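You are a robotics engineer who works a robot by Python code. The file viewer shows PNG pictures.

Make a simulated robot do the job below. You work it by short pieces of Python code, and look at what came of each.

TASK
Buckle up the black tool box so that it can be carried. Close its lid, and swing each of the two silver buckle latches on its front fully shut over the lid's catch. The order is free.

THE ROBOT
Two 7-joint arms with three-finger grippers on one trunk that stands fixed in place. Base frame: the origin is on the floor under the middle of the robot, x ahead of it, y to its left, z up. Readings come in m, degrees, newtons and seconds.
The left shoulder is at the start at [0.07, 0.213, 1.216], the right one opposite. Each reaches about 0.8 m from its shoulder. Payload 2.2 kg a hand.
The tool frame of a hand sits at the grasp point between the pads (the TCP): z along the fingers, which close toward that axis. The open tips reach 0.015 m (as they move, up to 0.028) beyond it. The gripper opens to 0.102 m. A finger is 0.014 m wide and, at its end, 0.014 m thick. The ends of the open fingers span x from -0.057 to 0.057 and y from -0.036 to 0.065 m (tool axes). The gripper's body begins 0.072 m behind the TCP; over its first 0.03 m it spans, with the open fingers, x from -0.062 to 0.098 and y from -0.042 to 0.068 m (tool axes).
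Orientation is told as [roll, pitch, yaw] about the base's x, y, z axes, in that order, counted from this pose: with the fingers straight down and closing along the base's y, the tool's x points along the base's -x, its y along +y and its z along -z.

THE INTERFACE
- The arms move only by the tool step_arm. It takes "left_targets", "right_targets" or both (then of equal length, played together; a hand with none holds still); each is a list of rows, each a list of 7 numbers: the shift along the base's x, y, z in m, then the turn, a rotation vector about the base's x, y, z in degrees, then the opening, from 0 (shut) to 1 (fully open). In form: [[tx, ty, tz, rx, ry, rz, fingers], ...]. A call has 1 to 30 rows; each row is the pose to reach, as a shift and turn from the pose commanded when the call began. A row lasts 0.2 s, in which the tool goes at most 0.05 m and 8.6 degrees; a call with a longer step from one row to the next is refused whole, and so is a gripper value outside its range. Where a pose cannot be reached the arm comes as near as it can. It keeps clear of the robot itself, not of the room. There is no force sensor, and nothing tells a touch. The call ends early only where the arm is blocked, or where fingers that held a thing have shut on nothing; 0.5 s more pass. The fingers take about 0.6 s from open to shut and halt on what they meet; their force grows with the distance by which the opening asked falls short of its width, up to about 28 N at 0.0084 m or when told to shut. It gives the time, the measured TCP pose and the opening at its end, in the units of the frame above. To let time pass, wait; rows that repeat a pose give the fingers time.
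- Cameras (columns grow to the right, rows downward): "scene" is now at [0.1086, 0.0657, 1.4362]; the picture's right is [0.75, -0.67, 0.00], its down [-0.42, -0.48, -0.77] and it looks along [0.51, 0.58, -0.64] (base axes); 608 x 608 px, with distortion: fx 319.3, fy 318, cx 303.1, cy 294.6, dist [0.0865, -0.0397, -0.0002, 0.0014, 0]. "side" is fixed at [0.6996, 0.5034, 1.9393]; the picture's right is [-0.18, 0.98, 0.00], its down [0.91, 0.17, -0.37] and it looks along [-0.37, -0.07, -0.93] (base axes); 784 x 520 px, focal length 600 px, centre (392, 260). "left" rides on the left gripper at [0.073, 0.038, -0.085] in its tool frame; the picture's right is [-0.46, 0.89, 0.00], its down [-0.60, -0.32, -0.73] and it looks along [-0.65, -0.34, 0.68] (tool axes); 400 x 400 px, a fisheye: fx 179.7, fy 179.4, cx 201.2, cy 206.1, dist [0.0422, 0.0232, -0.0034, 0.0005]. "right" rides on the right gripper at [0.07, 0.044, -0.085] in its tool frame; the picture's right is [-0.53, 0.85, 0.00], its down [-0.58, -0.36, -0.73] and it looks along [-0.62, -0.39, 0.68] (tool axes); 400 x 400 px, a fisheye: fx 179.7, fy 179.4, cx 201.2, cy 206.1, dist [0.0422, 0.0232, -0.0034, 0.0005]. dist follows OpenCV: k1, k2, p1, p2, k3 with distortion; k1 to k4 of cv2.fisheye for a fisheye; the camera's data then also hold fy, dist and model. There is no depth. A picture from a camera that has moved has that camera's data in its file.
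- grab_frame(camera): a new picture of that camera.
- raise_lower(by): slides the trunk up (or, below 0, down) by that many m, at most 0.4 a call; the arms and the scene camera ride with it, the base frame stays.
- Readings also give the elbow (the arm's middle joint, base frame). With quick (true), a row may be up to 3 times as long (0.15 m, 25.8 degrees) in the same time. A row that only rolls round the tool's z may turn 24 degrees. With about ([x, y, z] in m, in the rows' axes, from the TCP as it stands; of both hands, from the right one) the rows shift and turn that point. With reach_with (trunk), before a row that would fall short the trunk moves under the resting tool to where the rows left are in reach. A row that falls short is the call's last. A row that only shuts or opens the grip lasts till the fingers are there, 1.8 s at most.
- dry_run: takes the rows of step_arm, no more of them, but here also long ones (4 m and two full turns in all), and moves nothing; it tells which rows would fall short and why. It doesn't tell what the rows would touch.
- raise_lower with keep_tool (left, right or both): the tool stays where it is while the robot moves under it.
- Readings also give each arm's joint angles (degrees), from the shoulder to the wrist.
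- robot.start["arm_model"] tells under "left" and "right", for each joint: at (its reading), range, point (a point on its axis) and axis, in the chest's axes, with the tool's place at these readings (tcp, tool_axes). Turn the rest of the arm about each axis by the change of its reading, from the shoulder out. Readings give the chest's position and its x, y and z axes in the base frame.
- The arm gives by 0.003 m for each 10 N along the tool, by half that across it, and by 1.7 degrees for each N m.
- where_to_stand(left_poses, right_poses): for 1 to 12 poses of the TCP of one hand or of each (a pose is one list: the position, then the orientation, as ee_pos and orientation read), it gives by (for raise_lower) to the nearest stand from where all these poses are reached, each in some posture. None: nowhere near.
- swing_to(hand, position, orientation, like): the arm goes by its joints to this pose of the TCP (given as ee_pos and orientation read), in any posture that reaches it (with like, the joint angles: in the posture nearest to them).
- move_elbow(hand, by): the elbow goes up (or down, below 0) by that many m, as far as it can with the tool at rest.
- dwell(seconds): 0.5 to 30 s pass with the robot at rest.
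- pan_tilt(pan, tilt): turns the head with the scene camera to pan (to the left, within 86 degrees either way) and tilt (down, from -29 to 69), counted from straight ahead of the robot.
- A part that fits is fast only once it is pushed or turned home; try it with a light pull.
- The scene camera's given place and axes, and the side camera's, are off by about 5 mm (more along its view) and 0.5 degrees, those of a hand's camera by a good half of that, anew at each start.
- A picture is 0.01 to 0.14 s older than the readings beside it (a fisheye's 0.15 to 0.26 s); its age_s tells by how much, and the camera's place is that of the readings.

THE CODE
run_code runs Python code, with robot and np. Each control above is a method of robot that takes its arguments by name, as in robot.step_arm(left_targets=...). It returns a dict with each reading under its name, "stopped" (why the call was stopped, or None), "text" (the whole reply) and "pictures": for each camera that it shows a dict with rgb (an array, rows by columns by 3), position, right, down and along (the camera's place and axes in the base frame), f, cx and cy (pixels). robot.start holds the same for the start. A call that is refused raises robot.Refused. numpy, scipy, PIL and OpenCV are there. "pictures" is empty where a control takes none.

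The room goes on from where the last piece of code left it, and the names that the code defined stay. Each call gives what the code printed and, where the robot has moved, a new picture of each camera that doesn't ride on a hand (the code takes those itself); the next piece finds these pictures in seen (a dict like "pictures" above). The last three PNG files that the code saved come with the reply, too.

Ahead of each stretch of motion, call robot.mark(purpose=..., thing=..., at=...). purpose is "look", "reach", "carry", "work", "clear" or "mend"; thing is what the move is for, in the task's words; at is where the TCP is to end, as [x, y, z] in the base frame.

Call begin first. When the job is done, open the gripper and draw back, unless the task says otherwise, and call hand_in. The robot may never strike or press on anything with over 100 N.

Request:
begin()

```text
The code runs in /workdir/runs/start0.
t: 0.0
left_ee_pos: [0.3302, 0.4443, 1.3312]
left_orientation: [0.1, 0.0, -0.1]
left_grip_width: 0.0996
left_joint angles: [5.8, 132.7, 12.5, 80.9, 132.1, -111.1, 1.8]
left_elbow: [0.0776, 0.431, 1.4266]
right_ee_pos: [0.3447, 0.0621, 1.3553]
right_orientation: [0.1, 0.1, 0.0]
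right_grip_width: 0.0997
right_joint angles: [134.8, -1.9, -77.8, 63.7, -50.6, 115.2, -100.2]
right_elbow: [0.2796, -0.177, 1.4318]
trunk travel left (down, up): [-0.754, 0.186]
chest position: [0.0011, -0.0004, 1.216]
chest axes: [[1.0, 0.0, 0.0], [0.0, 1.0, 0.0], [0.0, 0.0, 1.0]]
head pan, tilt: [48.3, 39.5]
at 0 s; pictures: scene, side
```

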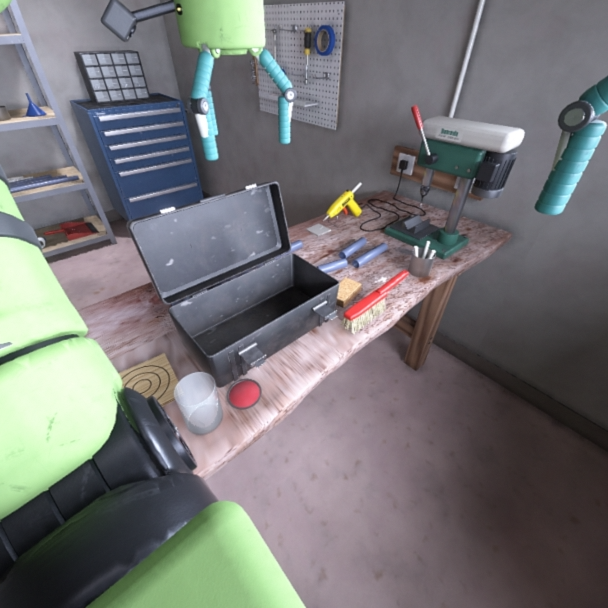

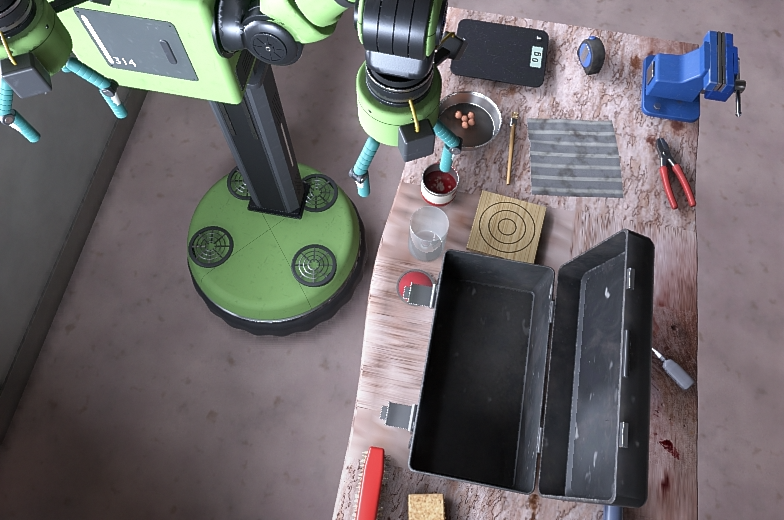

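```python
import cv2
from PIL import Image
s=robot.start
print(s.keys())
for k,v in s.items():
    if k not in('pictures',): print(k, v)
for c,p in s['pictures'].items():
    print(c,{k:v for k,v in p.items() if k!='rgb'})
def crop(p,x0,y0,x1,y1,sc,name):
    im=Image.fromarray(p['rgb']).crop((x0,y0,x1,y1)).resize(((x1-x0)*sc,(y1-y0)*sc),Image.LANCZOS); im.save(name)
crop(s['pictures']['scene'],110,170,370,410,4,'a.png')
crop(s['pictures']['side'],360,210,680,520,3,'b.png')
```

```text
dict_keys(['stopped', 'text', 't', 'left_ee_pos', 'left_orientation', 'left_grip_width', 'left_joint angles', 'left_elbow', 'right_ee_pos', 'right_orientation', 'right_grip_width', 'right_joint angles', 'right_elbow', 'trunk travel left (down, up)', 'chest position', 'chest axes', 'head pan, tilt', 'pictures', 'arm_model'])
stopped None
text t: 0.0
left_ee_pos: [0.3302, 0.4443, 1.3312]
left_orientation: [0.1, 0.0, -0.1]
left_grip_width: 0.0996
left_joint angles: [5.8, 132.7, 12.5, 80.9, 132.1, -111.1, 1.8]
left_elbow: [0.0776, 0.431, 1.4266]
right_ee_pos: [0.3447, 0.0621, 1.3553]
right_orientation: [0.1, 0.1, 0.0]
right_grip_width: 0.0997
right_joint angles: [134.8, -1.9, -77.8, 63.7, -50.6, 115.2, -100.2]
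right_elbow: [0.2796, -0.177, 1.4318]
trunk travel left (down, up): [-0.754, 0.186]
chest position: [0.0011, -0.0004, 1.216]
chest axes: [[1.0, 0.0, 0.0], [0.0, 1.0, 0.0], [0.0, 0.0, 1.0]]
head pan, tilt: [48.3, 39.5]
t 0.0
left_ee_pos [0.3302, 0.4443, 1.3312]
left_orientation [0.1, 0.0, -0.1]
left_grip_width 0.0996
left_joint angles [5.8, 132.7, 12.5, 80.9, 132.1, -111.1, 1.8]
left_elbow [0.0776, 0.431, 1.4266]
right_ee_pos [0.3447, 0.0621, 1.3553]
right_orientation [0.1, 0.1, 0.0]
right_grip_width 0.0997
right_joint angles [134.8, -1.9, -77.8, 63.7, -50.6, 115.2, -100.2]
right_elbow [0.2796, -0.177, 1.4318]
trunk travel left (down, up) [-0.754, 0.186]
chest position [0.0011, -0.0004, 1.216]
chest axes [[1.0, 0.0, 0.0], [0.0, 1.0, 0.0], [0.0, 0.0, 1.0]]
head pan, tilt [48.3, 39.5]
arm_model {'left': {'at': [5.82, 132.66, 12.51, 80.91, 132.08, -111.14, 1.77], 'range': [[-66.0, 170.0], [-23.0, 147.0], [-147.0, 147.0], [2.0, 144.0], [-164.0, 164.0], [-115.0, 115.0], [-172.0, 172.0]], 'point': [[0.07, 0.1462, 0.0], [0.07, 0.2133, 0.0], [0.0638, 0.2798, 0.061], [0.0767, 0.4309, 0.2107], [0.1535, 0.4498, 0.2608], [0.33, 0.4444, 0.3291], [0.33, 0.4444, 0.2741]], 'axis': [[0.0, -1.0, 0.0], [0.9949, 0.0, 0.1013], [0.0687, -0.7354, -0.6741], [0.2883, 0.6615, -0.6923], [-0.9322, 0.0287, -0.3608], [-0.0309, -0.9995, 0.0001], [-0.0001, 0.0001, 1.0]], 'slides': [False, False, False, False, False, False, False], 'tcp': [0.33, 0.4444, 0.1156], 'tool_axes': [[-1.0, 0.0, -0.0001], [0.0, 1.0, -0.0001], [0.0001, -0.0001, -1.0]]}, 'right': {'at': [134.81, -1.87, -77.77, 63.66, -50.57, 115.16, -100.24], 'range': [[-66.0, 170.0], [-23.0, 147.0], [-147.0, 147.0], [2.0, 144.0], [-164.0, 164.0], [-115.0, 115.0], [-172.0, 172.0]], 'point': [[0.07, -0.1462, 0.0], [0.07, -0.2133, 0.0], [0.1342, -0.2103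, 0.0637], [0.2789, -0.1754, 0.2161], [0.3137, -0.1077, 0.2707], [0.344, 0.0607, 0.3515], [0.3441, 0.0609, 0.2965]], 'axis': [[0.0, -1.0, 0.0], [0.7048, 0.0, -0.7094], [0.709, 0.0326, 0.7044], [-0.6839, -0.2118, 0.6982], [0.1605, 0.8898, 0.4271], [-0.9841, 0.1777, -0.0004], [0.0008, 0.002, -1.0]], 'slides': [False, False, False, False, False, False, False], 'tcp': [0.3442, 0.0612, 0.138], 'tool_axes': [[-1.0, -0.0001, -0.0008], [-0.0001, 1.0, 0.002], [0.0008, 0.002, -1.0]]}}
scene {'position': array([0.1086, 0.0657, 1.4362]), 'right': array([ 0.7466, -0.6653,  0.    ]), 'down': array([-0.4234, -0.4751, -0.7714]), 'along': array([ 0.5132,  0.5759, -0.6364]), 'f': 319.3, 'cx': 303.1, 'cy': 294.6, 'fy': 318.0, 'dist': array([ 0.0865, -0.0397, -0.0002,  0.0014,  0.    ]), 'model': 'radial', 'age_s': 0.042}
right {'position': array([0.2734, 0.1031, 1.4399]), 'right': array([0.5341, 0.8455, 0.003 ]), 'down': array([ 0.5759, -0.3664,  0.7308]), 'along': array([ 0.6189, -0.3886, -0.6826]), 'f': 179.7, 'cx': 201.2, 'cy': 206.1, 'fy': 179.4, 'dist': array([ 0.0422,  0.0232, -0.0034,  0.0005]), 'model': 'fisheye', 'age_s': 0.204}
left {'position': array([0.2558, 0.4824, 1.4152]), 'right': array([0.464 , 0.8858, 0.0011]), 'down': array([ 0.604 , -0.3173,  0.7312]), 'along': array([ 0.648 , -0.3386, -0.6823]), 'f': 179.7, 'cx': 201.2, 'cy': 206.1, 'fy': 179.4, 'dist': array([ 0.0422,  0.0232, -0.0034,  0.0005]), 'model': 'fisheye', 'age_s': 0.235}
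side {'position': array([0.6996, 0.5034, 1.9393]), 'right': array([-0.1843,  0.9829,  0.    ]), 'down': array([ 0.912 ,  0.171 , -0.3728]), 'along': array([-0.3664, -0.0687, -0.9279]), 'f': 600.5, 'cx': 392.0, 'cy': 260.0, 'age_s': 0.051}
at 0 s; pictures: a.png, b.png
```

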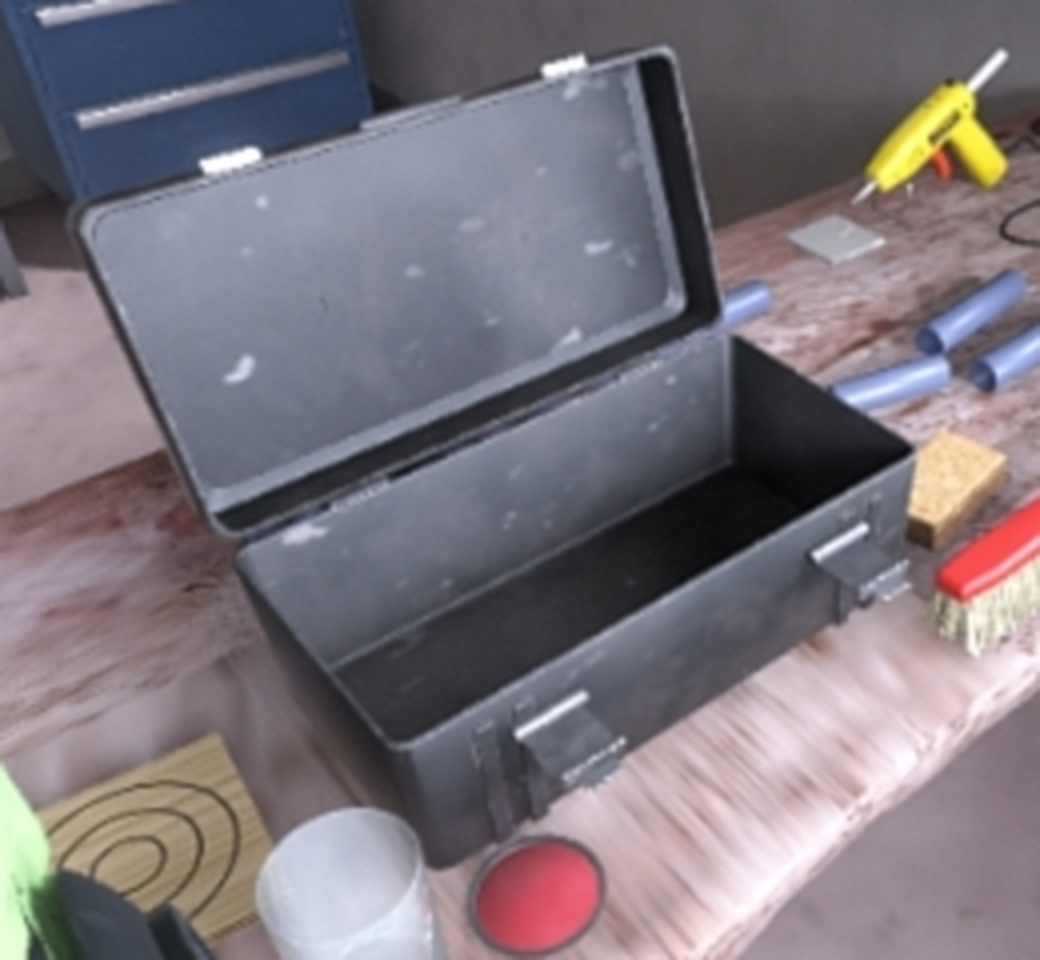

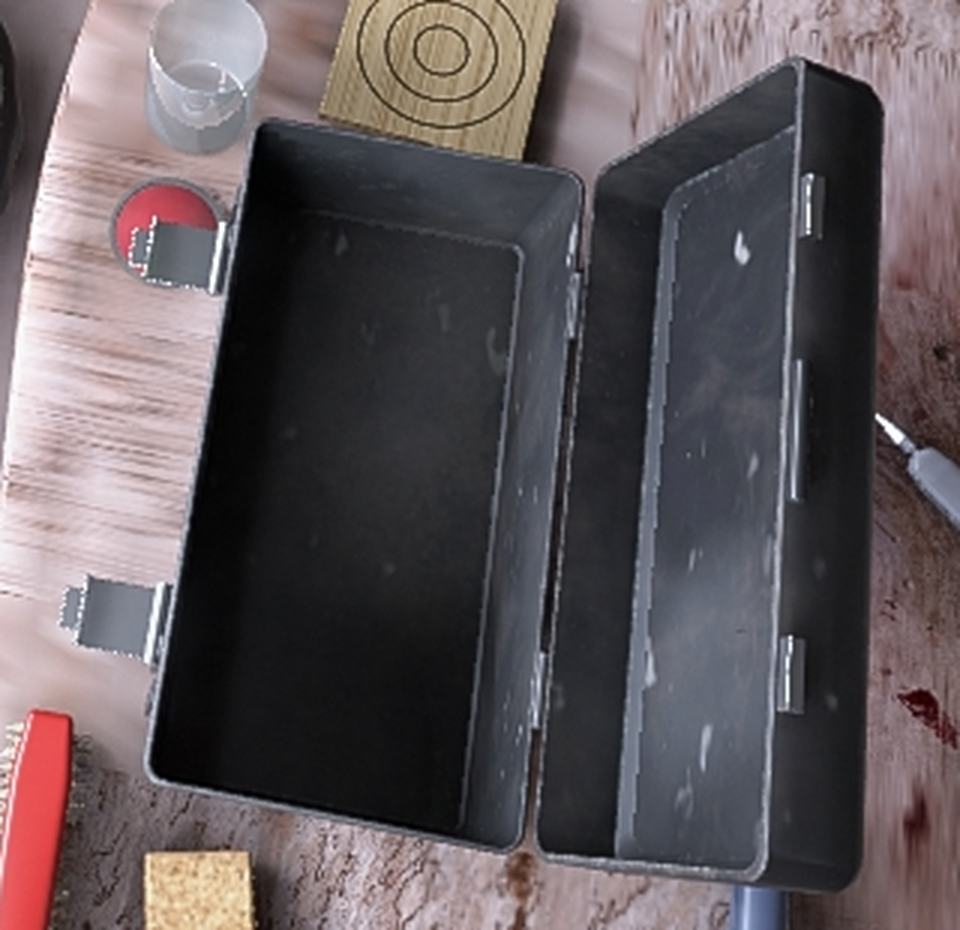

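```python
from scipy.spatial.transform import Rotation as Rot
def KD(p):
    return np.array([[p['f'],0,p['cx']],[0,p.get('fy',p['f']),p['cy']],[0,0,1.]])
def ray(p,u,v):
    K=KD(p); pt=np.array([[[u,v]]],float)
    m=p.get('model')
    if m=='fisheye': x,y=cv2.fisheye.undistortPoints(pt,K,np.array(p['dist'],float))[0,0]
    elif m: x,y=cv2.undistortPoints(pt,K,np.array(p['dist'],float))[0,0]
    else: x,y=(u-p['cx'])/p['f'],(v-p['cy'])/p['f']
    d=x*np.array(p['right'])+y*np.array(p['down'])+np.array(p['along'])
    return np.array(p['position']),d/np.linalg.norm(d)
def proj(p,P):
    P=np.atleast_2d(P).astype(float); R=np.array([p['right'],p['down'],p['along']])
    Q=(P-p['position'])@R.T; K=KD(p); m=p.get('model')
    if m=='fisheye': return cv2.fisheye.projectPoints(Q[None],np.zeros(3),np.zeros(3),K,np.array(p['dist'],float))[0][0]
    return cv2.projectPoints(Q,np.zeros(3),np.zeros(3),K,np.array(p['dist'],float) if m else None)[0][:,0]
def tri(*obs):
    A=np.zeros((3,3));b=np.zeros(3);rs=[]
    for p,u,v in obs:
        o,d=ray(p,u,v);M=np.eye(3)-np.outer(d,d);A+=M;b+=M@o;rs.append((o,M))
    X=np.linalg.solve(A,b)
    return X.round(4),[round(float(np.linalg.norm(M@(X-o))),4) for o,M in rs]
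def onz(p,u,v,z):
    o,d=ray(p,u,v);return (o+d*(z-o[2])/d[2]).round(4)
S0=s['pictures']['scene'];D0=s['pictures']['side']
a=lambda x,y:(S0,110+(x+.5)/4-.5,170+(y+.5)/4-.5)
b=lambda x,y:(D0,360+(x+.5)/3-.5,210+(y+.5)/3-.5)
pts={'FL':((400,749),(262,121)),'FR':((914,448),(150,778)),'BL':((238,552),(581,174)),'BR':((728,333),(521,848)),
'lidL':((82,212),(799,62)),'lidR':((672,50),(762,875)),'catchL':((231,160),(812,206)),'catchR':((563,67),(791,673)),
'hL0':((519,735),(223,224)),'hL1':((585,696),(215,293)),'hR0':((813,557),(162,585)),'hR1':((866,528),(152,661)),
'tipL':((603,772),(134,250)),'tipR':((893,590),(64,608)),'red':((538,895),(168,228)),'board':((218,735),(523,160))}
for k,(u,v) in pts.items(): print(k,tri(a(*u),b(*v)))
Image.fromarray(s['pictures']['left']['rgb']).resize((1000,1000),Image.LANCZOS).save('a.png')
crop(S0,225,330,285,390,14,'b.png')
crop(D0,370,385,430,445,14,'c.png')
```

```text
FL (array([0.253 , 0.5237, 0.9049]), [0.0007, 0.0007])
FR (array([0.646 , 0.5233, 0.9056]), [0.0007, 0.0007])
BL (array([0.2548, 0.7207, 0.9115]), [0.0007, 0.0007])
BR (array([0.6454, 0.7233, 0.9053]), [0.0011, 0.0011])
lidL (array([0.2571, 0.7833, 1.1112]), [0.0024, 0.0024])
lidR (array([0.6487, 0.7819, 1.1073]), [0.0022, 0.0022])
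catchL (array([0.3391, 0.7895, 1.1157]), [0.0005, 0.0005])
catchR (array([0.5632, 0.7882, 1.115 ]), [0.0017, 0.0017])
hL0 (array([0.3144, 0.5111, 0.8779]), [0.0002, 0.0002])
hL1 (array([0.3594, 0.5131, 0.8751]), [0.0008, 0.0008])
hR0 (array([0.5397, 0.5115, 0.8766]), [0.0003, 0.0003])
hR1 (array([0.5844, 0.5111, 0.8768]), [0.0029, 0.0029])
tipL (array([0.3378, 0.4608, 0.8722]), [0.0021, 0.0021])
tipR (array([0.5616, 0.4586, 0.8704]), [0.0006, 0.0006])
red (array([0.2913, 0.4756, 0.7873]), [0.0003, 0.0003])
board (array([0.2029, 0.7047, 0.797 ]), [0.0016, 0.0016])
at 0 s; pictures: a.png, b.png, c.png
```

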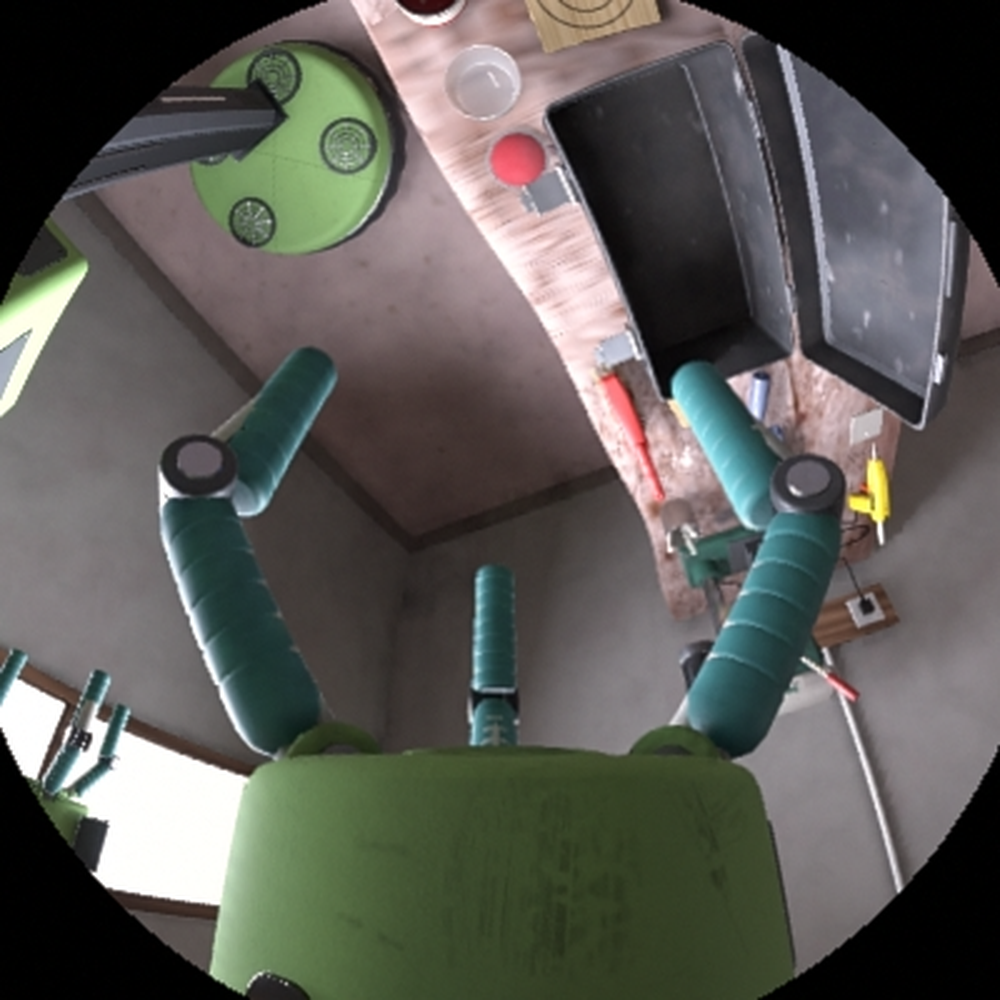

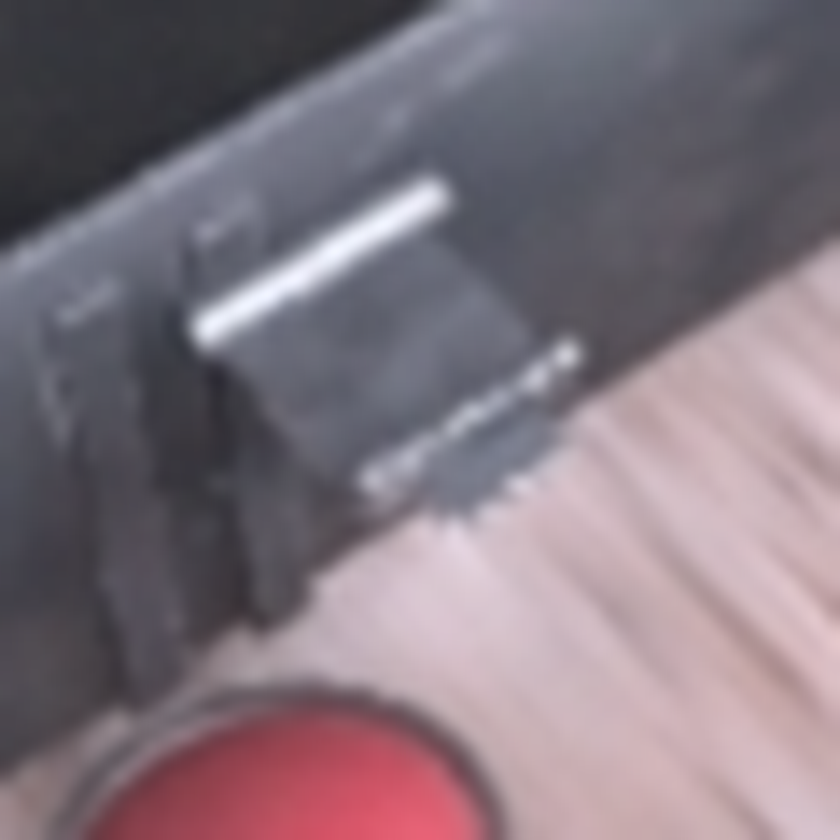

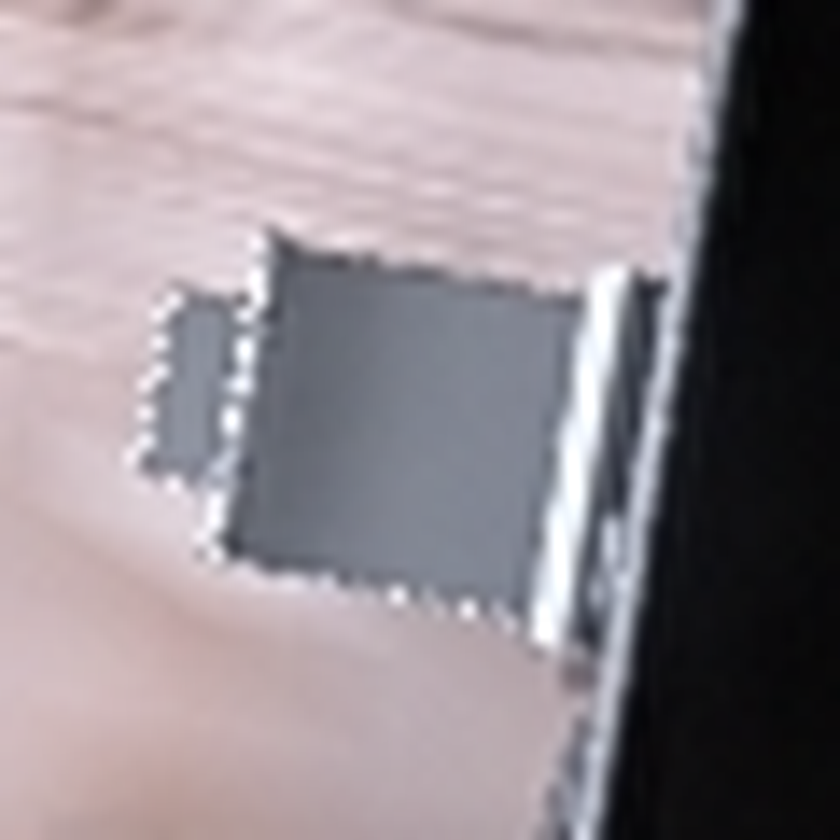

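```python
L0=s['pictures']['left'];R0=s['pictures']['right']
l=lambda x,y:(L0,(x+.5)/2.5-.5,(y+.5)/2.5-.5)
H=np.array([0.45,0.727,0.907]);th=np.radians(105.5)
rv=lambda t:np.array([0,-np.cos(t),np.sin(t)]);nv=lambda t:np.array([0,np.sin(t),np.cos(t)])
def onplane(o,P,n):
    c,d=ray(*o);return c+d*((P-c)@n)/(d@n)
for q in [(800,70),(768,865),(882,110),(862,870),(872,500),(786,500)]:
    X=onplane(b(*q),H+0.211*rv(th),rv(th));print(q,X.round(4),round((X-H)@nv(th),4))
for k,o in {'innerTL hinge side':(a(208,493),b(676,203)),'inner R hinge':(a(668,305),b(636,850)),}.items():
    X,e=tri(*o);print(k,X,e,(X-H)@rv(th),(X-H)@nv(th))
print('FL',tri(a(400,749),b(262,121),l(547,109)))
print('BL',tri(a(238,552),b(581,174),l(727,43)))
print('lidR',tri(a(672,50),b(762,875),l(922,427)))
print('glass top',tri(a(340,880),b(208,38)),tri(a(340,880),l(483,80)))
print('box bottom FL',onplane(a(440,868),np.array([0,0.523,0]),np.array([0,1,0])))
print('table edge',onz(S0,300,402,0.78),onz(S0,400,318,0.78),onz(D0,368,300,0.78),onz(D0,345,460,0.78))
print('tipA',tri((S0,211,156),(D0,445,168),l(692,378)),'tipB',tri((D0,363,193),l(313,365)))
print('knA',tri((S0,200,105),(D0,453,145),l(808,490)),'knB',tri((D0,358,177),l(198,470)))
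crop(S0,90,0,330,180,4,'a.png')
crop(D0,320,40,500,220,5,'b.png')
Image.fromarray(R0['rgb']).resize((1000,1000),Image.LANCZOS).save('c.png')
```

```text
(800, 70) [0.2636 0.7828 1.1105] -0.0006
(768, 865) [0.6429 0.785  1.1099] 0.0016
(882, 110) [0.2717 0.829  1.0977] 0.0473
(862, 870) [0.6365 0.8293 1.0976] 0.0477
(872, 500) [0.4732 0.8293 1.0976] 0.0477
(786, 500) [0.4838 0.7857 1.1097] 0.0024
innerTL hinge side [0.2641 0.7784 0.9173] [0.0007, 0.0007] 0.023661446198471197 0.046778050021317186
inner R hinge [0.6348 0.7837 0.9074] [0.0004, 0.0004] 0.015537868104920562 0.0545309513464976
FL (array([0.2527, 0.5273, 0.9026]), [0.0023, 0.0033, 0.0047])
BL (array([0.2543, 0.7209, 0.9113]), [0.0011, 0.0004, 0.0008])
lidR (array([0.6469, 0.7868, 1.1019]), [0.0073, 0.0014, 0.0077])
glass top (array([0.1958, 0.4815, 0.8914]), [0.0001, 0.0001]) (array([0.1971, 0.4908, 0.8794]), [0.0007, 0.0007])
box bottom FL [0.25715393 0.523      0.79575346]
table edge [0.3757 0.3762 0.78  ] [0.7782 0.3889 0.78  ] [0.3366 0.3859 0.78  ] [0.6465 0.4057 0.78  ]
tipA (array([0.3251, 0.4988, 1.306 ]), [0.0069, 0.0049, 0.0073]) tipB (array([0.3094, 0.3747, 1.2183]), [0.0229, 0.0229])
knA (array([0.3239, 0.505 , 1.3612]), [0.0038, 0.0032, 0.0045]) knB (array([0.3099, 0.3724, 1.2973]), [0.0377, 0.0377])
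at 0 s; pictures: a.png, b.png, c.png
```

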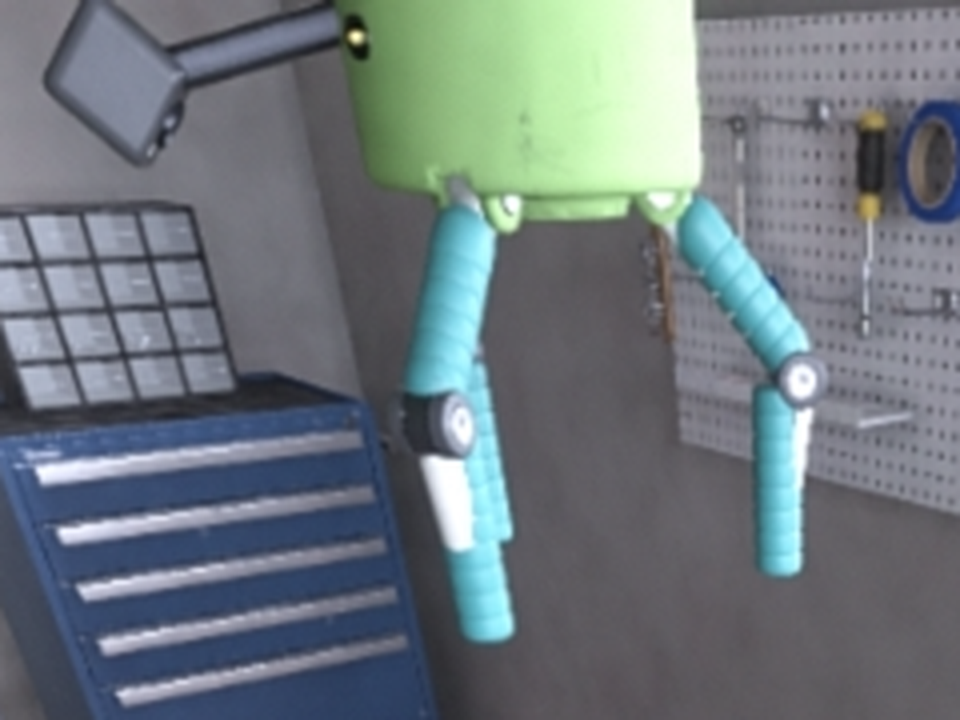

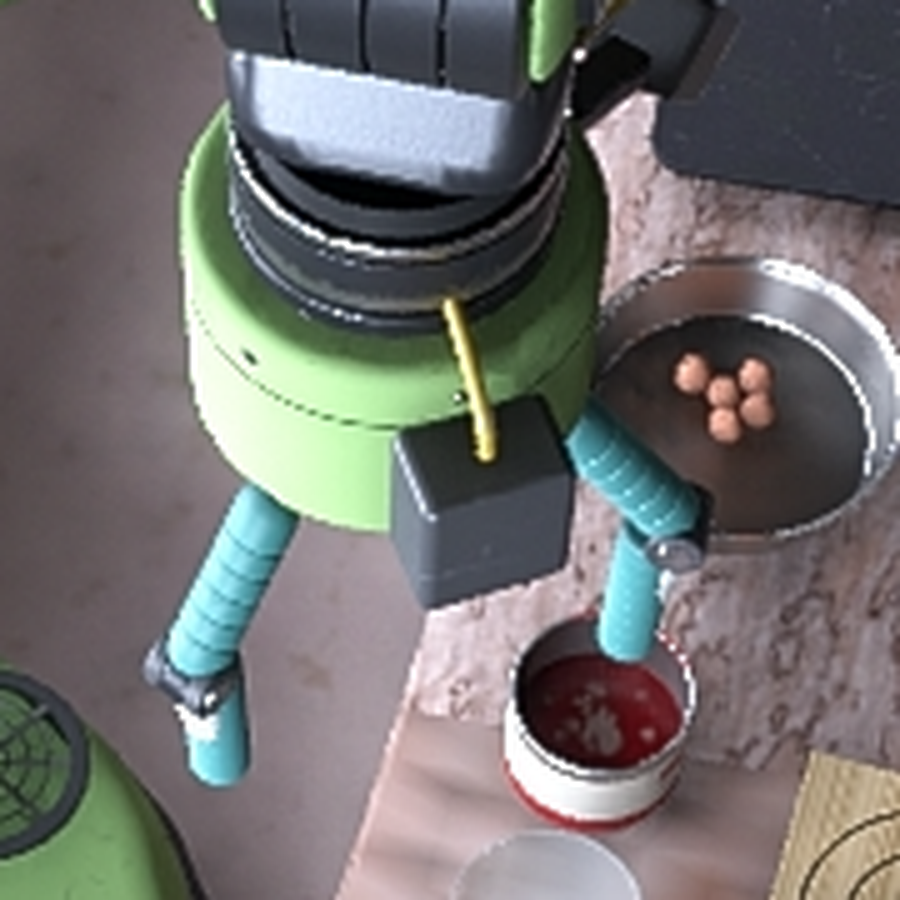

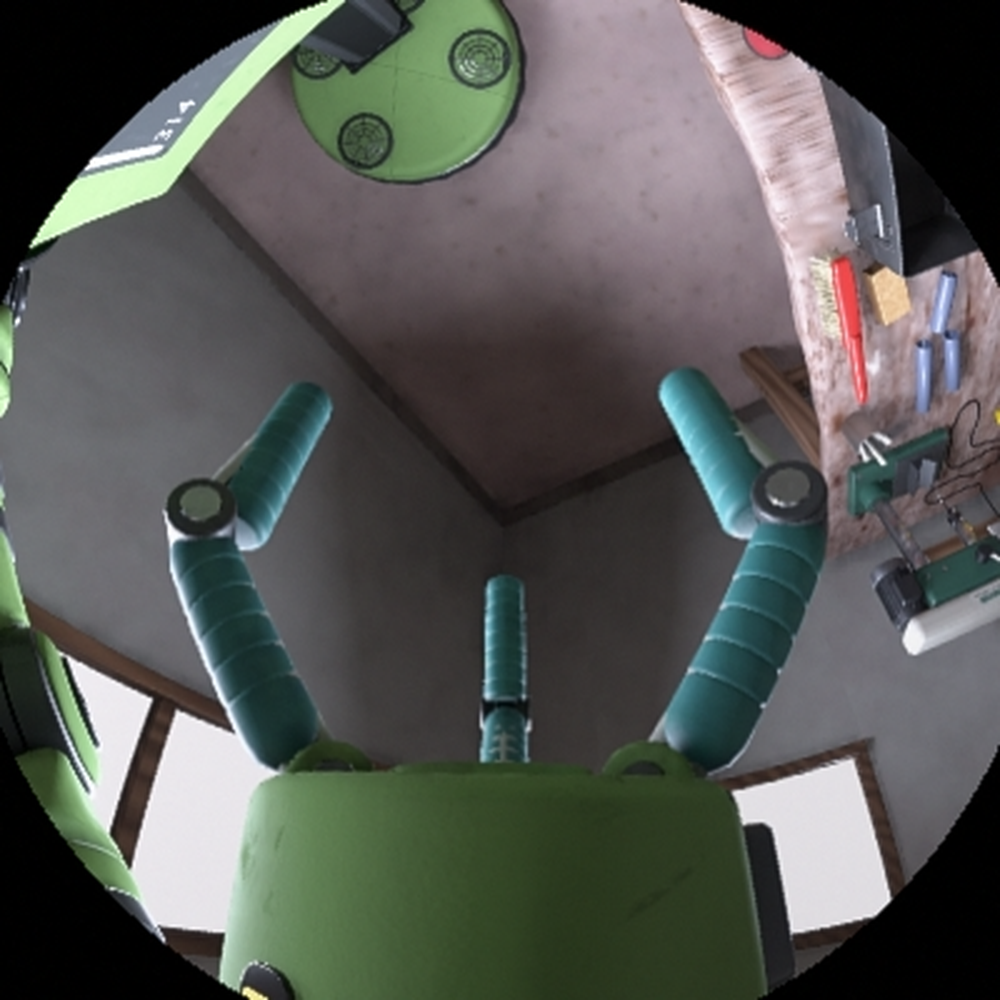

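```python
H=np.array([0.338,0.728,0.907]);LL=0.208;TT=0.057
rad=np.radians
ty=lambda al:np.array([0,np.cos(rad(al)),np.sin(rad(al))]);tz=lambda al:np.array([0,np.sin(rad(al)),-np.cos(rad(al))])
def RR(al,yaw=0): return Rot.from_euler('xyz',[al,0,yaw],degrees=True)
cmd={'p':np.array([0.3302,0.4443,1.3314]),'R':RR(0)}
def rows(poses): return [[*map(float,p-cmd['p']),*map(float,(R*cmd['R'].inv()).as_rotvec(degrees=True)),float(g)] for p,R,g in poses]
def go(poses,**k):
    r=robot.step_arm(left_targets=rows(poses),**k)
    cmd['p']=np.array(poses[-1][0]);cmd['R']=poses[-1][1]
    print('stopped',r['stopped'],'cmd',cmd['p'].round(4),cmd['R'].as_euler('xyz',degrees=True).round(1));print(r['text']);return r
def lidpt(t,r_,n_): return H+r_*rv(rad(t))+n_*nv(rad(t))
def cage(t,al,yc,zc): return lidpt(t,LL,TT)-yc*ty(al)-zc*tz(al)
ins=cage(105.5,29,0.042,-0.014);pre=ins-0.06*tz(29)
print(ins,pre)
def bez(P,n,ease=True):
    P=[np.array(p,float) for p in P];out=[]
    for i in range(1,n+1):
        u=i/n
        if ease:u=0.5*u+0.5*(3*u*u-2*u**3)
        Q=P
        while len(Q)>1:Q=[(1-u)*Q[j]+u*Q[j+1] for j in range(len(Q)-1)]
        out.append((u,Q[0]))
    return out
app=[(p,RR(29*min(1,u*1.1)),1) for u,p in bez([cmd['p'],pre-0.09*tz(45),pre],16)]
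sw=[(cage(t,al,yc,zc),RR(al),1) for t,al,yc,zc in [(105.5,29,.042,-.014),(90,29,.052,-.012),(70,31,.05,-.015),(50,41,.036,-.015),(30,57,.035,-.015),(6,78,.035,-.015)]]
lat=[(np.array([0.338,0.41,0.85]),RR(78),0),(np.array([0.338,0.48,0.915]),RR(78),0),(np.array([0.55,0.42,0.85]),RR(78,-15),0),(np.array([0.555,0.48,0.915]),RR(78,-15),0)]
print(robot.dry_run(left_targets=rows(app+sw+lat))['text'])
print(np.linalg.norm(np.diff([p for p,_,_ in app],axis=0),axis=1).round(3))
print('brush',tri(a(950,583),b(50,714)),'cork',tri(a(948,430),b(245,945)))
```

```text
[0.338      0.80856583 1.05959587] [0.338      0.77947725 1.11207305]
left hand would fall short: row 22, 23, 24, 25, 26 (row 22: joint 1 at its end (1 is at the shoulder); short by 0.013 m and 3.0 degrees; another posture of the arm reaches the last pose; with reach_with the robot looks for a place from which the rows are in reach)
[0.028 0.032 0.035 0.036 0.036 0.035 0.033 0.03  0.027 0.023 0.02  0.016
 0.013 0.01  0.007]
brush (array([0.6193, 0.4599, 0.8398]), [0.0005, 0.0005]) cork (array([0.7279, 0.5795, 0.8527]), [0.0135, 0.0135])
at 0 s; pictures: scene, side
```

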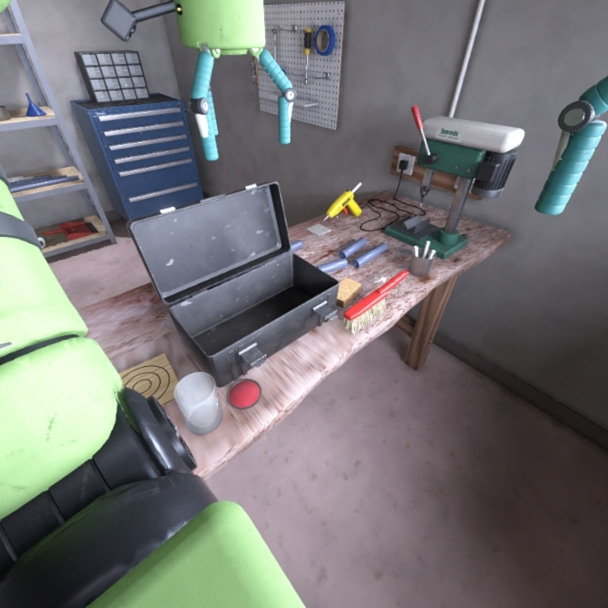

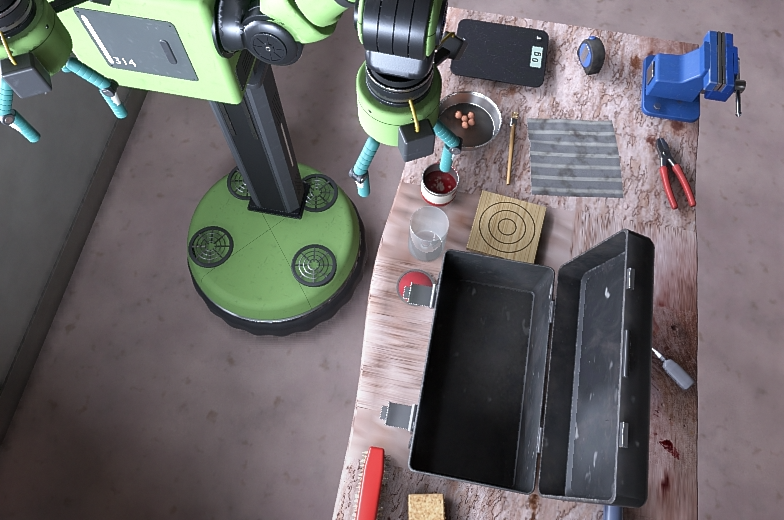

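```python
from scipy.optimize import least_squares
M=s['arm_model']['left'];q0=np.array(M['at']);rng=np.array(M['range']);PT=np.array(M['point']);AX=np.array(M['axis']);AX/=np.linalg.norm(AX,axis=1)[:,None]
T0=np.diag([-1.,1,-1])
def fk(q,cz=1.216):
    R=np.eye(3);t=np.zeros(3);pts=[]
    for i in range(7):
        pts.append(R@PT[i]+t)
        Ri=Rot.from_rotvec(AX[i]*rad(q[i]-q0[i])).as_matrix()
        t=t+R@(PT[i]-Ri@PT[i]);R=R@Ri
    c=np.array([0,0,cz])
    return R@np.array(M['tcp'])+t+c,Rot.from_matrix(R),np.array(pts)+c
def ik(p,R,qi,cz=1.216,el=None):
    def f(q):
        P,Q,pts=fk(q,cz)
        e=[(P-p)*100,(Q*R.inv()).as_rotvec()*30,(q-qi)*0.0005]
        if el is not None:e.append((pts[3]-el)*0.5)
        return np.concatenate(e)
    r=least_squares(f,np.clip(qi,rng[:,0]+.1,rng[:,1]-.1),bounds=(rng[:,0],rng[:,1]))
    P,Q,pts=fk(r.x,cz);return r.x,np.linalg.norm(P-p),pts[3]
np.set_printoptions(suppress=True,linewidth=150)
rs=np.random.RandomState(0)
for name,(p,R) in {'pre':(pre,RR(29)),'end':sw[-1][:2],'latL':lat[0][:2],'latR':lat[2][:2]}.items():
    print(name);out=[]
    for i in range(14):
        q,e,el=ik(p,R,rs.uniform(rng[:,0],rng[:,1]))
        if e<0.002: out.append((el[2],q.round(0),el.round(3)))
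    for o in sorted(out,key=lambda o:o[0]):print(o[1],o[2])
```

```text
pre
[  53.   61.   20.   55.   -2. -102.  -60.] [0.197 0.481 1.155]
[ 70.  45.  46.  55. -44. -94. -79.] [0.266 0.439 1.168]
[ 78.  40.  55.  55. -58. -88. -84.] [0.285 0.425 1.187]
[ 50.  78. -13.  55.  36. -97. -42.] [0.142 0.507 1.193]
[ 92.  34.  72.  55. -83. -75. -89.] [0.303 0.406 1.233]
[ 106.   32.   89.   55. -107.  -63.  -87.] [0.3   0.399 1.283]
[130.  37. 116.  55.  23.  47. 110.] [0.252 0.415 1.35 ]
[153.  52. 147.  55. 135. -51. -38.] [0.17  0.461 1.36 ]
[-42. 139. -54.  55.   1.  45. 121.] [0.226 0.427 1.363]
end
[ -0.  -3.  24. 113. -71. -72. -28.] [0.095 0.211 0.914]
[ -5.  12.  14. 113. -63. -87. -22.] [0.071 0.28  0.921]
[ 10. -19.  41. 113. 100.  52. 146.] [0.143 0.134 0.933]
[ 14. -23.  46. 113.  97.  46. 145.] [0.161 0.115 0.944]
[ 14. -23.  46. 113. -83. -46. -35.] [0.161 0.115 0.944]
[  -6.   46.  -12.  113.  -35. -115.    3.] [0.077 0.426 1.   ]
[ 86. -23. 134. 113. -88.  28. -71.] [0.354 0.115 1.176]
[ 86. -23. 134. 113.  92. -28. 109.] [0.354 0.115 1.176]
[ 88. -21. 136. 113.  90. -31. 109.] [0.358 0.124 1.185]
[  95.   61. -147.  113.   35. -115.   70.] [0.231 0.47  1.207]
latL
[  -2.   22.  -24.   99.  123.  115. -172.] [0.085 0.315 0.931]
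[  -2.   22.  -24.   99.  123.  115. -172.] [0.085 0.315 0.931]
[ -4. -23.  20. 100. -98. -68.  -2.] [0.078 0.105 0.933]
[  75.   32. -142.  100.   57. -115.   92.] [0.322 0.356 1.127]
[  78.   28. -147.  100. -119.  111.  -86.] [0.331 0.343 1.135]
[  78.   28. -147.  100. -119.  111.  -86.] [0.331 0.343 1.135]
latR
[ 25.   5.  -9.  59. -71. -78.   5.] [0.223 0.236 0.956]
[  27.   12.  -22.   59.  122.   85. -172.] [0.229 0.266 0.963]
[ 30.  17. -33.  59. -49. -90.  11.] [0.236 0.285 0.973]
[ 33.  21. -44.  59. -39. -94.  15.] [0.245 0.302 0.985]
[  37.  -23.   55.   59.   45.   46. -167.] [0.256 0.117 0.997]
[  37.  -23.   55.   59. -135.  -46.   13.] [0.256 0.117 0.997]
[  53.   29.  -89.   59.    0. -101.   35.] [0.291 0.333 1.047]
[ 69. -23. 125.  59. 137. -46.  57.] [0.331 0.117 1.097]
[ 69. -23. 125.  59. 137. -46.  57.] [0.331 0.117 1.097]
at 0 s; pictures: none, as the robot has not moved
```

```python
pre=ins-0.07*tz(29)
qp,e,el=ik(pre,RR(29),np.array([53,61,20,55,-2,-102,-60.]));print(qp.round(1),e,el)
tips=np.array([[0,0.058,0.015],[0.05,-0.029,0.015],[-0.05,-0.029,0.015]])
def toolpts(P,R,pts): return P+R.apply(np.atleast_2d(pts)@T0.T)
for u in [0,.1,.2,.3,.4,.5,.6,.7,.8,.85,.9,.95,1]:
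    P,R,pts=fk(q0+(qp-q0)*u);print(u,P.round(3),R.as_euler('xyz',degrees=True).round(0),toolpts(P,R,tips).round(3).tolist(),pts[3].round(2))
```

```text
[  54.2   60.8   19.2   56.5   -2.1 -104.1  -60. ] 1.930787555727449e-08 [0.1985546  0.48111597 1.15652201]
0 [0.33  0.444 1.332] [0. 0. 0.] [[0.33, 0.502, 1.317], [0.28, 0.415, 1.317], [0.38, 0.415, 1.317]] [0.08 0.43 1.43]
0.1 [0.329 0.506 1.332] [ 5. -7. -1.] [[0.33, 0.565, 1.322], [0.281, 0.479, 1.308], [0.38, 0.477, 1.321]] [0.06 0.46 1.4 ]
0.2 [0.324 0.565 1.327] [ 10. -13.  -1.] [[0.326, 0.624, 1.322], [0.279, 0.539, 1.297], [0.377, 0.538, 1.319]] [0.06 0.48 1.37]
0.3 [0.317 0.62  1.315] [ 14. -17.  -1.] [[0.318, 0.68, 1.315], [0.275, 0.596, 1.28], [0.371, 0.595, 1.309]] [0.06 0.49 1.33]
0.4 [0.309 0.669 1.297] [ 18. -19.   0.] [[0.308, 0.729, 1.3], [0.27, 0.646, 1.258], [0.364, 0.647, 1.291]] [0.06 0.5  1.3 ]
0.5 [0.303 0.711 1.271] [ 22. -19.   1.] [[0.3, 0.77, 1.278], [0.265, 0.689, 1.231], [0.359, 0.691, 1.265]] [0.07 0.51 1.27]
0.6 [0.3   0.744 1.241] [ 24. -18.   2.] [[0.295, 0.803, 1.25], [0.261, 0.722, 1.201], [0.356, 0.725, 1.232]] [0.09 0.51 1.24]
0.7 [0.301 0.766 1.207] [ 26. -16.   3.] [[0.295, 0.825, 1.219], [0.261, 0.745, 1.168], [0.357, 0.749, 1.195]] [0.11 0.51 1.21]
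0.8 [0.308 0.779 1.174] [ 27. -12.   3.] [[0.302, 0.837, 1.187], [0.265, 0.758, 1.138], [0.363, 0.762, 1.158]] [0.14 0.51 1.19]
0.85 [0.313 0.781 1.158] [28. -9.  2.] [[0.309, 0.839, 1.172], [0.269, 0.761, 1.124], [0.368, 0.765, 1.14]] [0.15 0.5  1.18]
0.9 [0.32  0.781 1.144] [28. -6.  2.] [[0.317, 0.839, 1.158], [0.274, 0.761, 1.112], [0.373, 0.764, 1.123]] [0.17 0.5  1.17]
0.95 [0.329 0.779 1.131] [29. -3.  1.] [[0.327, 0.837, 1.146], [0.28, 0.76, 1.102], [0.38, 0.762, 1.107]] [0.18 0.49 1.16]
1 [0.338 0.775 1.121] [29. -0. -0.] [[0.338, 0.833, 1.136], [0.288, 0.757, 1.094], [0.388, 0.757, 1.094]] [0.2  0.48 1.16]
at 0 s; pictures: none, as the robot has not moved
```

```python
robot.mark(purpose="reach",thing="lid of the black tool box",at=[float(x) for x in ins])
r=robot.swing_to(hand='left',position=[float(x) for x in pre],orientation=[29,0,0],like=[float(x) for x in qp])
print(r['stopped'],r['text'])
cmd['p']=pre.copy();cmd['R']=RR(29)
def grab(c): return robot.grab_frame(camera=c)['pictures'][c]
def show(p,name,box=None,sc=3,lines=[]):
    h,w=p['rgb'].shape[:2];x0,y0,x1,y1=box or (0,0,w,h)
    im=np.array(Image.fromarray(p['rgb']).crop((x0,y0,x1,y1)).resize(((x1-x0)*sc,(y1-y0)*sc),Image.LANCZOS))
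    for ln in lines:
        ln=np.atleast_2d(ln)
        if len(ln)>1: ln=np.concatenate([np.linspace(ln[i],ln[i+1],15) for i in range(len(ln)-1)])
        ln=ln[(ln-p['position'])@p['along']>0.005]
        if len(ln)==0: continue
        uv=(proj(p,ln)+.5-[x0,y0])*sc-.5
        for u in uv: cv2.circle(im,(int(round(u[0])),int(round(u[1]))),1 if len(ln)>1 else 3,(255,0,0),-1)
    Image.fromarray(im).save(name)
L1=grab('left');S1=grab('scene');D1=grab('side')
xl=lambda P:[[0.25,P[1],P[2]],[0.65,P[1],P[2]]]
lines=[xl(lidpt(105.5,LL,0)),xl(lidpt(105.5,LL,TT))]+list(toolpts(cmd['p'],cmd['R'],tips))
show(L1,'a.png',lines=lines);show(D1,'b.png',(540,160,740,360),5,lines);show(S1,'c.png',(90,130,300,300),5,lines)
```

```text
None t: 3.6
left_ee_pos: [0.3375, 0.7745, 1.1212]
left_orientation: [29.0, -0.3, 0.2]
left_grip_width: 0.0996
left_joint angles: [53.4, 61.2, 19.0, 56.6, -0.9, -104.1, -59.3]
left_elbow: [0.1955, 0.4817, 1.1604]
right_ee_pos: [0.3446, 0.0621, 1.3553]
right_orientation: [0.1, 0.0, 0.0]
right_grip_width: 0.0997
right_joint angles: [134.7, -1.8, -77.8, 63.9, -50.6, 115.0, -100.1]
right_elbow: [0.2786, -0.1734, 1.4362]
trunk travel left (down, up): [-0.754, 0.186]
chest position: [0.0006, -0.0004, 1.2189]
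chest axes: [[1.0, 0.0, 0.0], [0.0, 1.0, 0.0001], [0.0, -0.0001, 1.0]]
head pan, tilt: [48.3, 39.5]
at 4 s; pictures: scene, side, a.png, b.png, c.png
```

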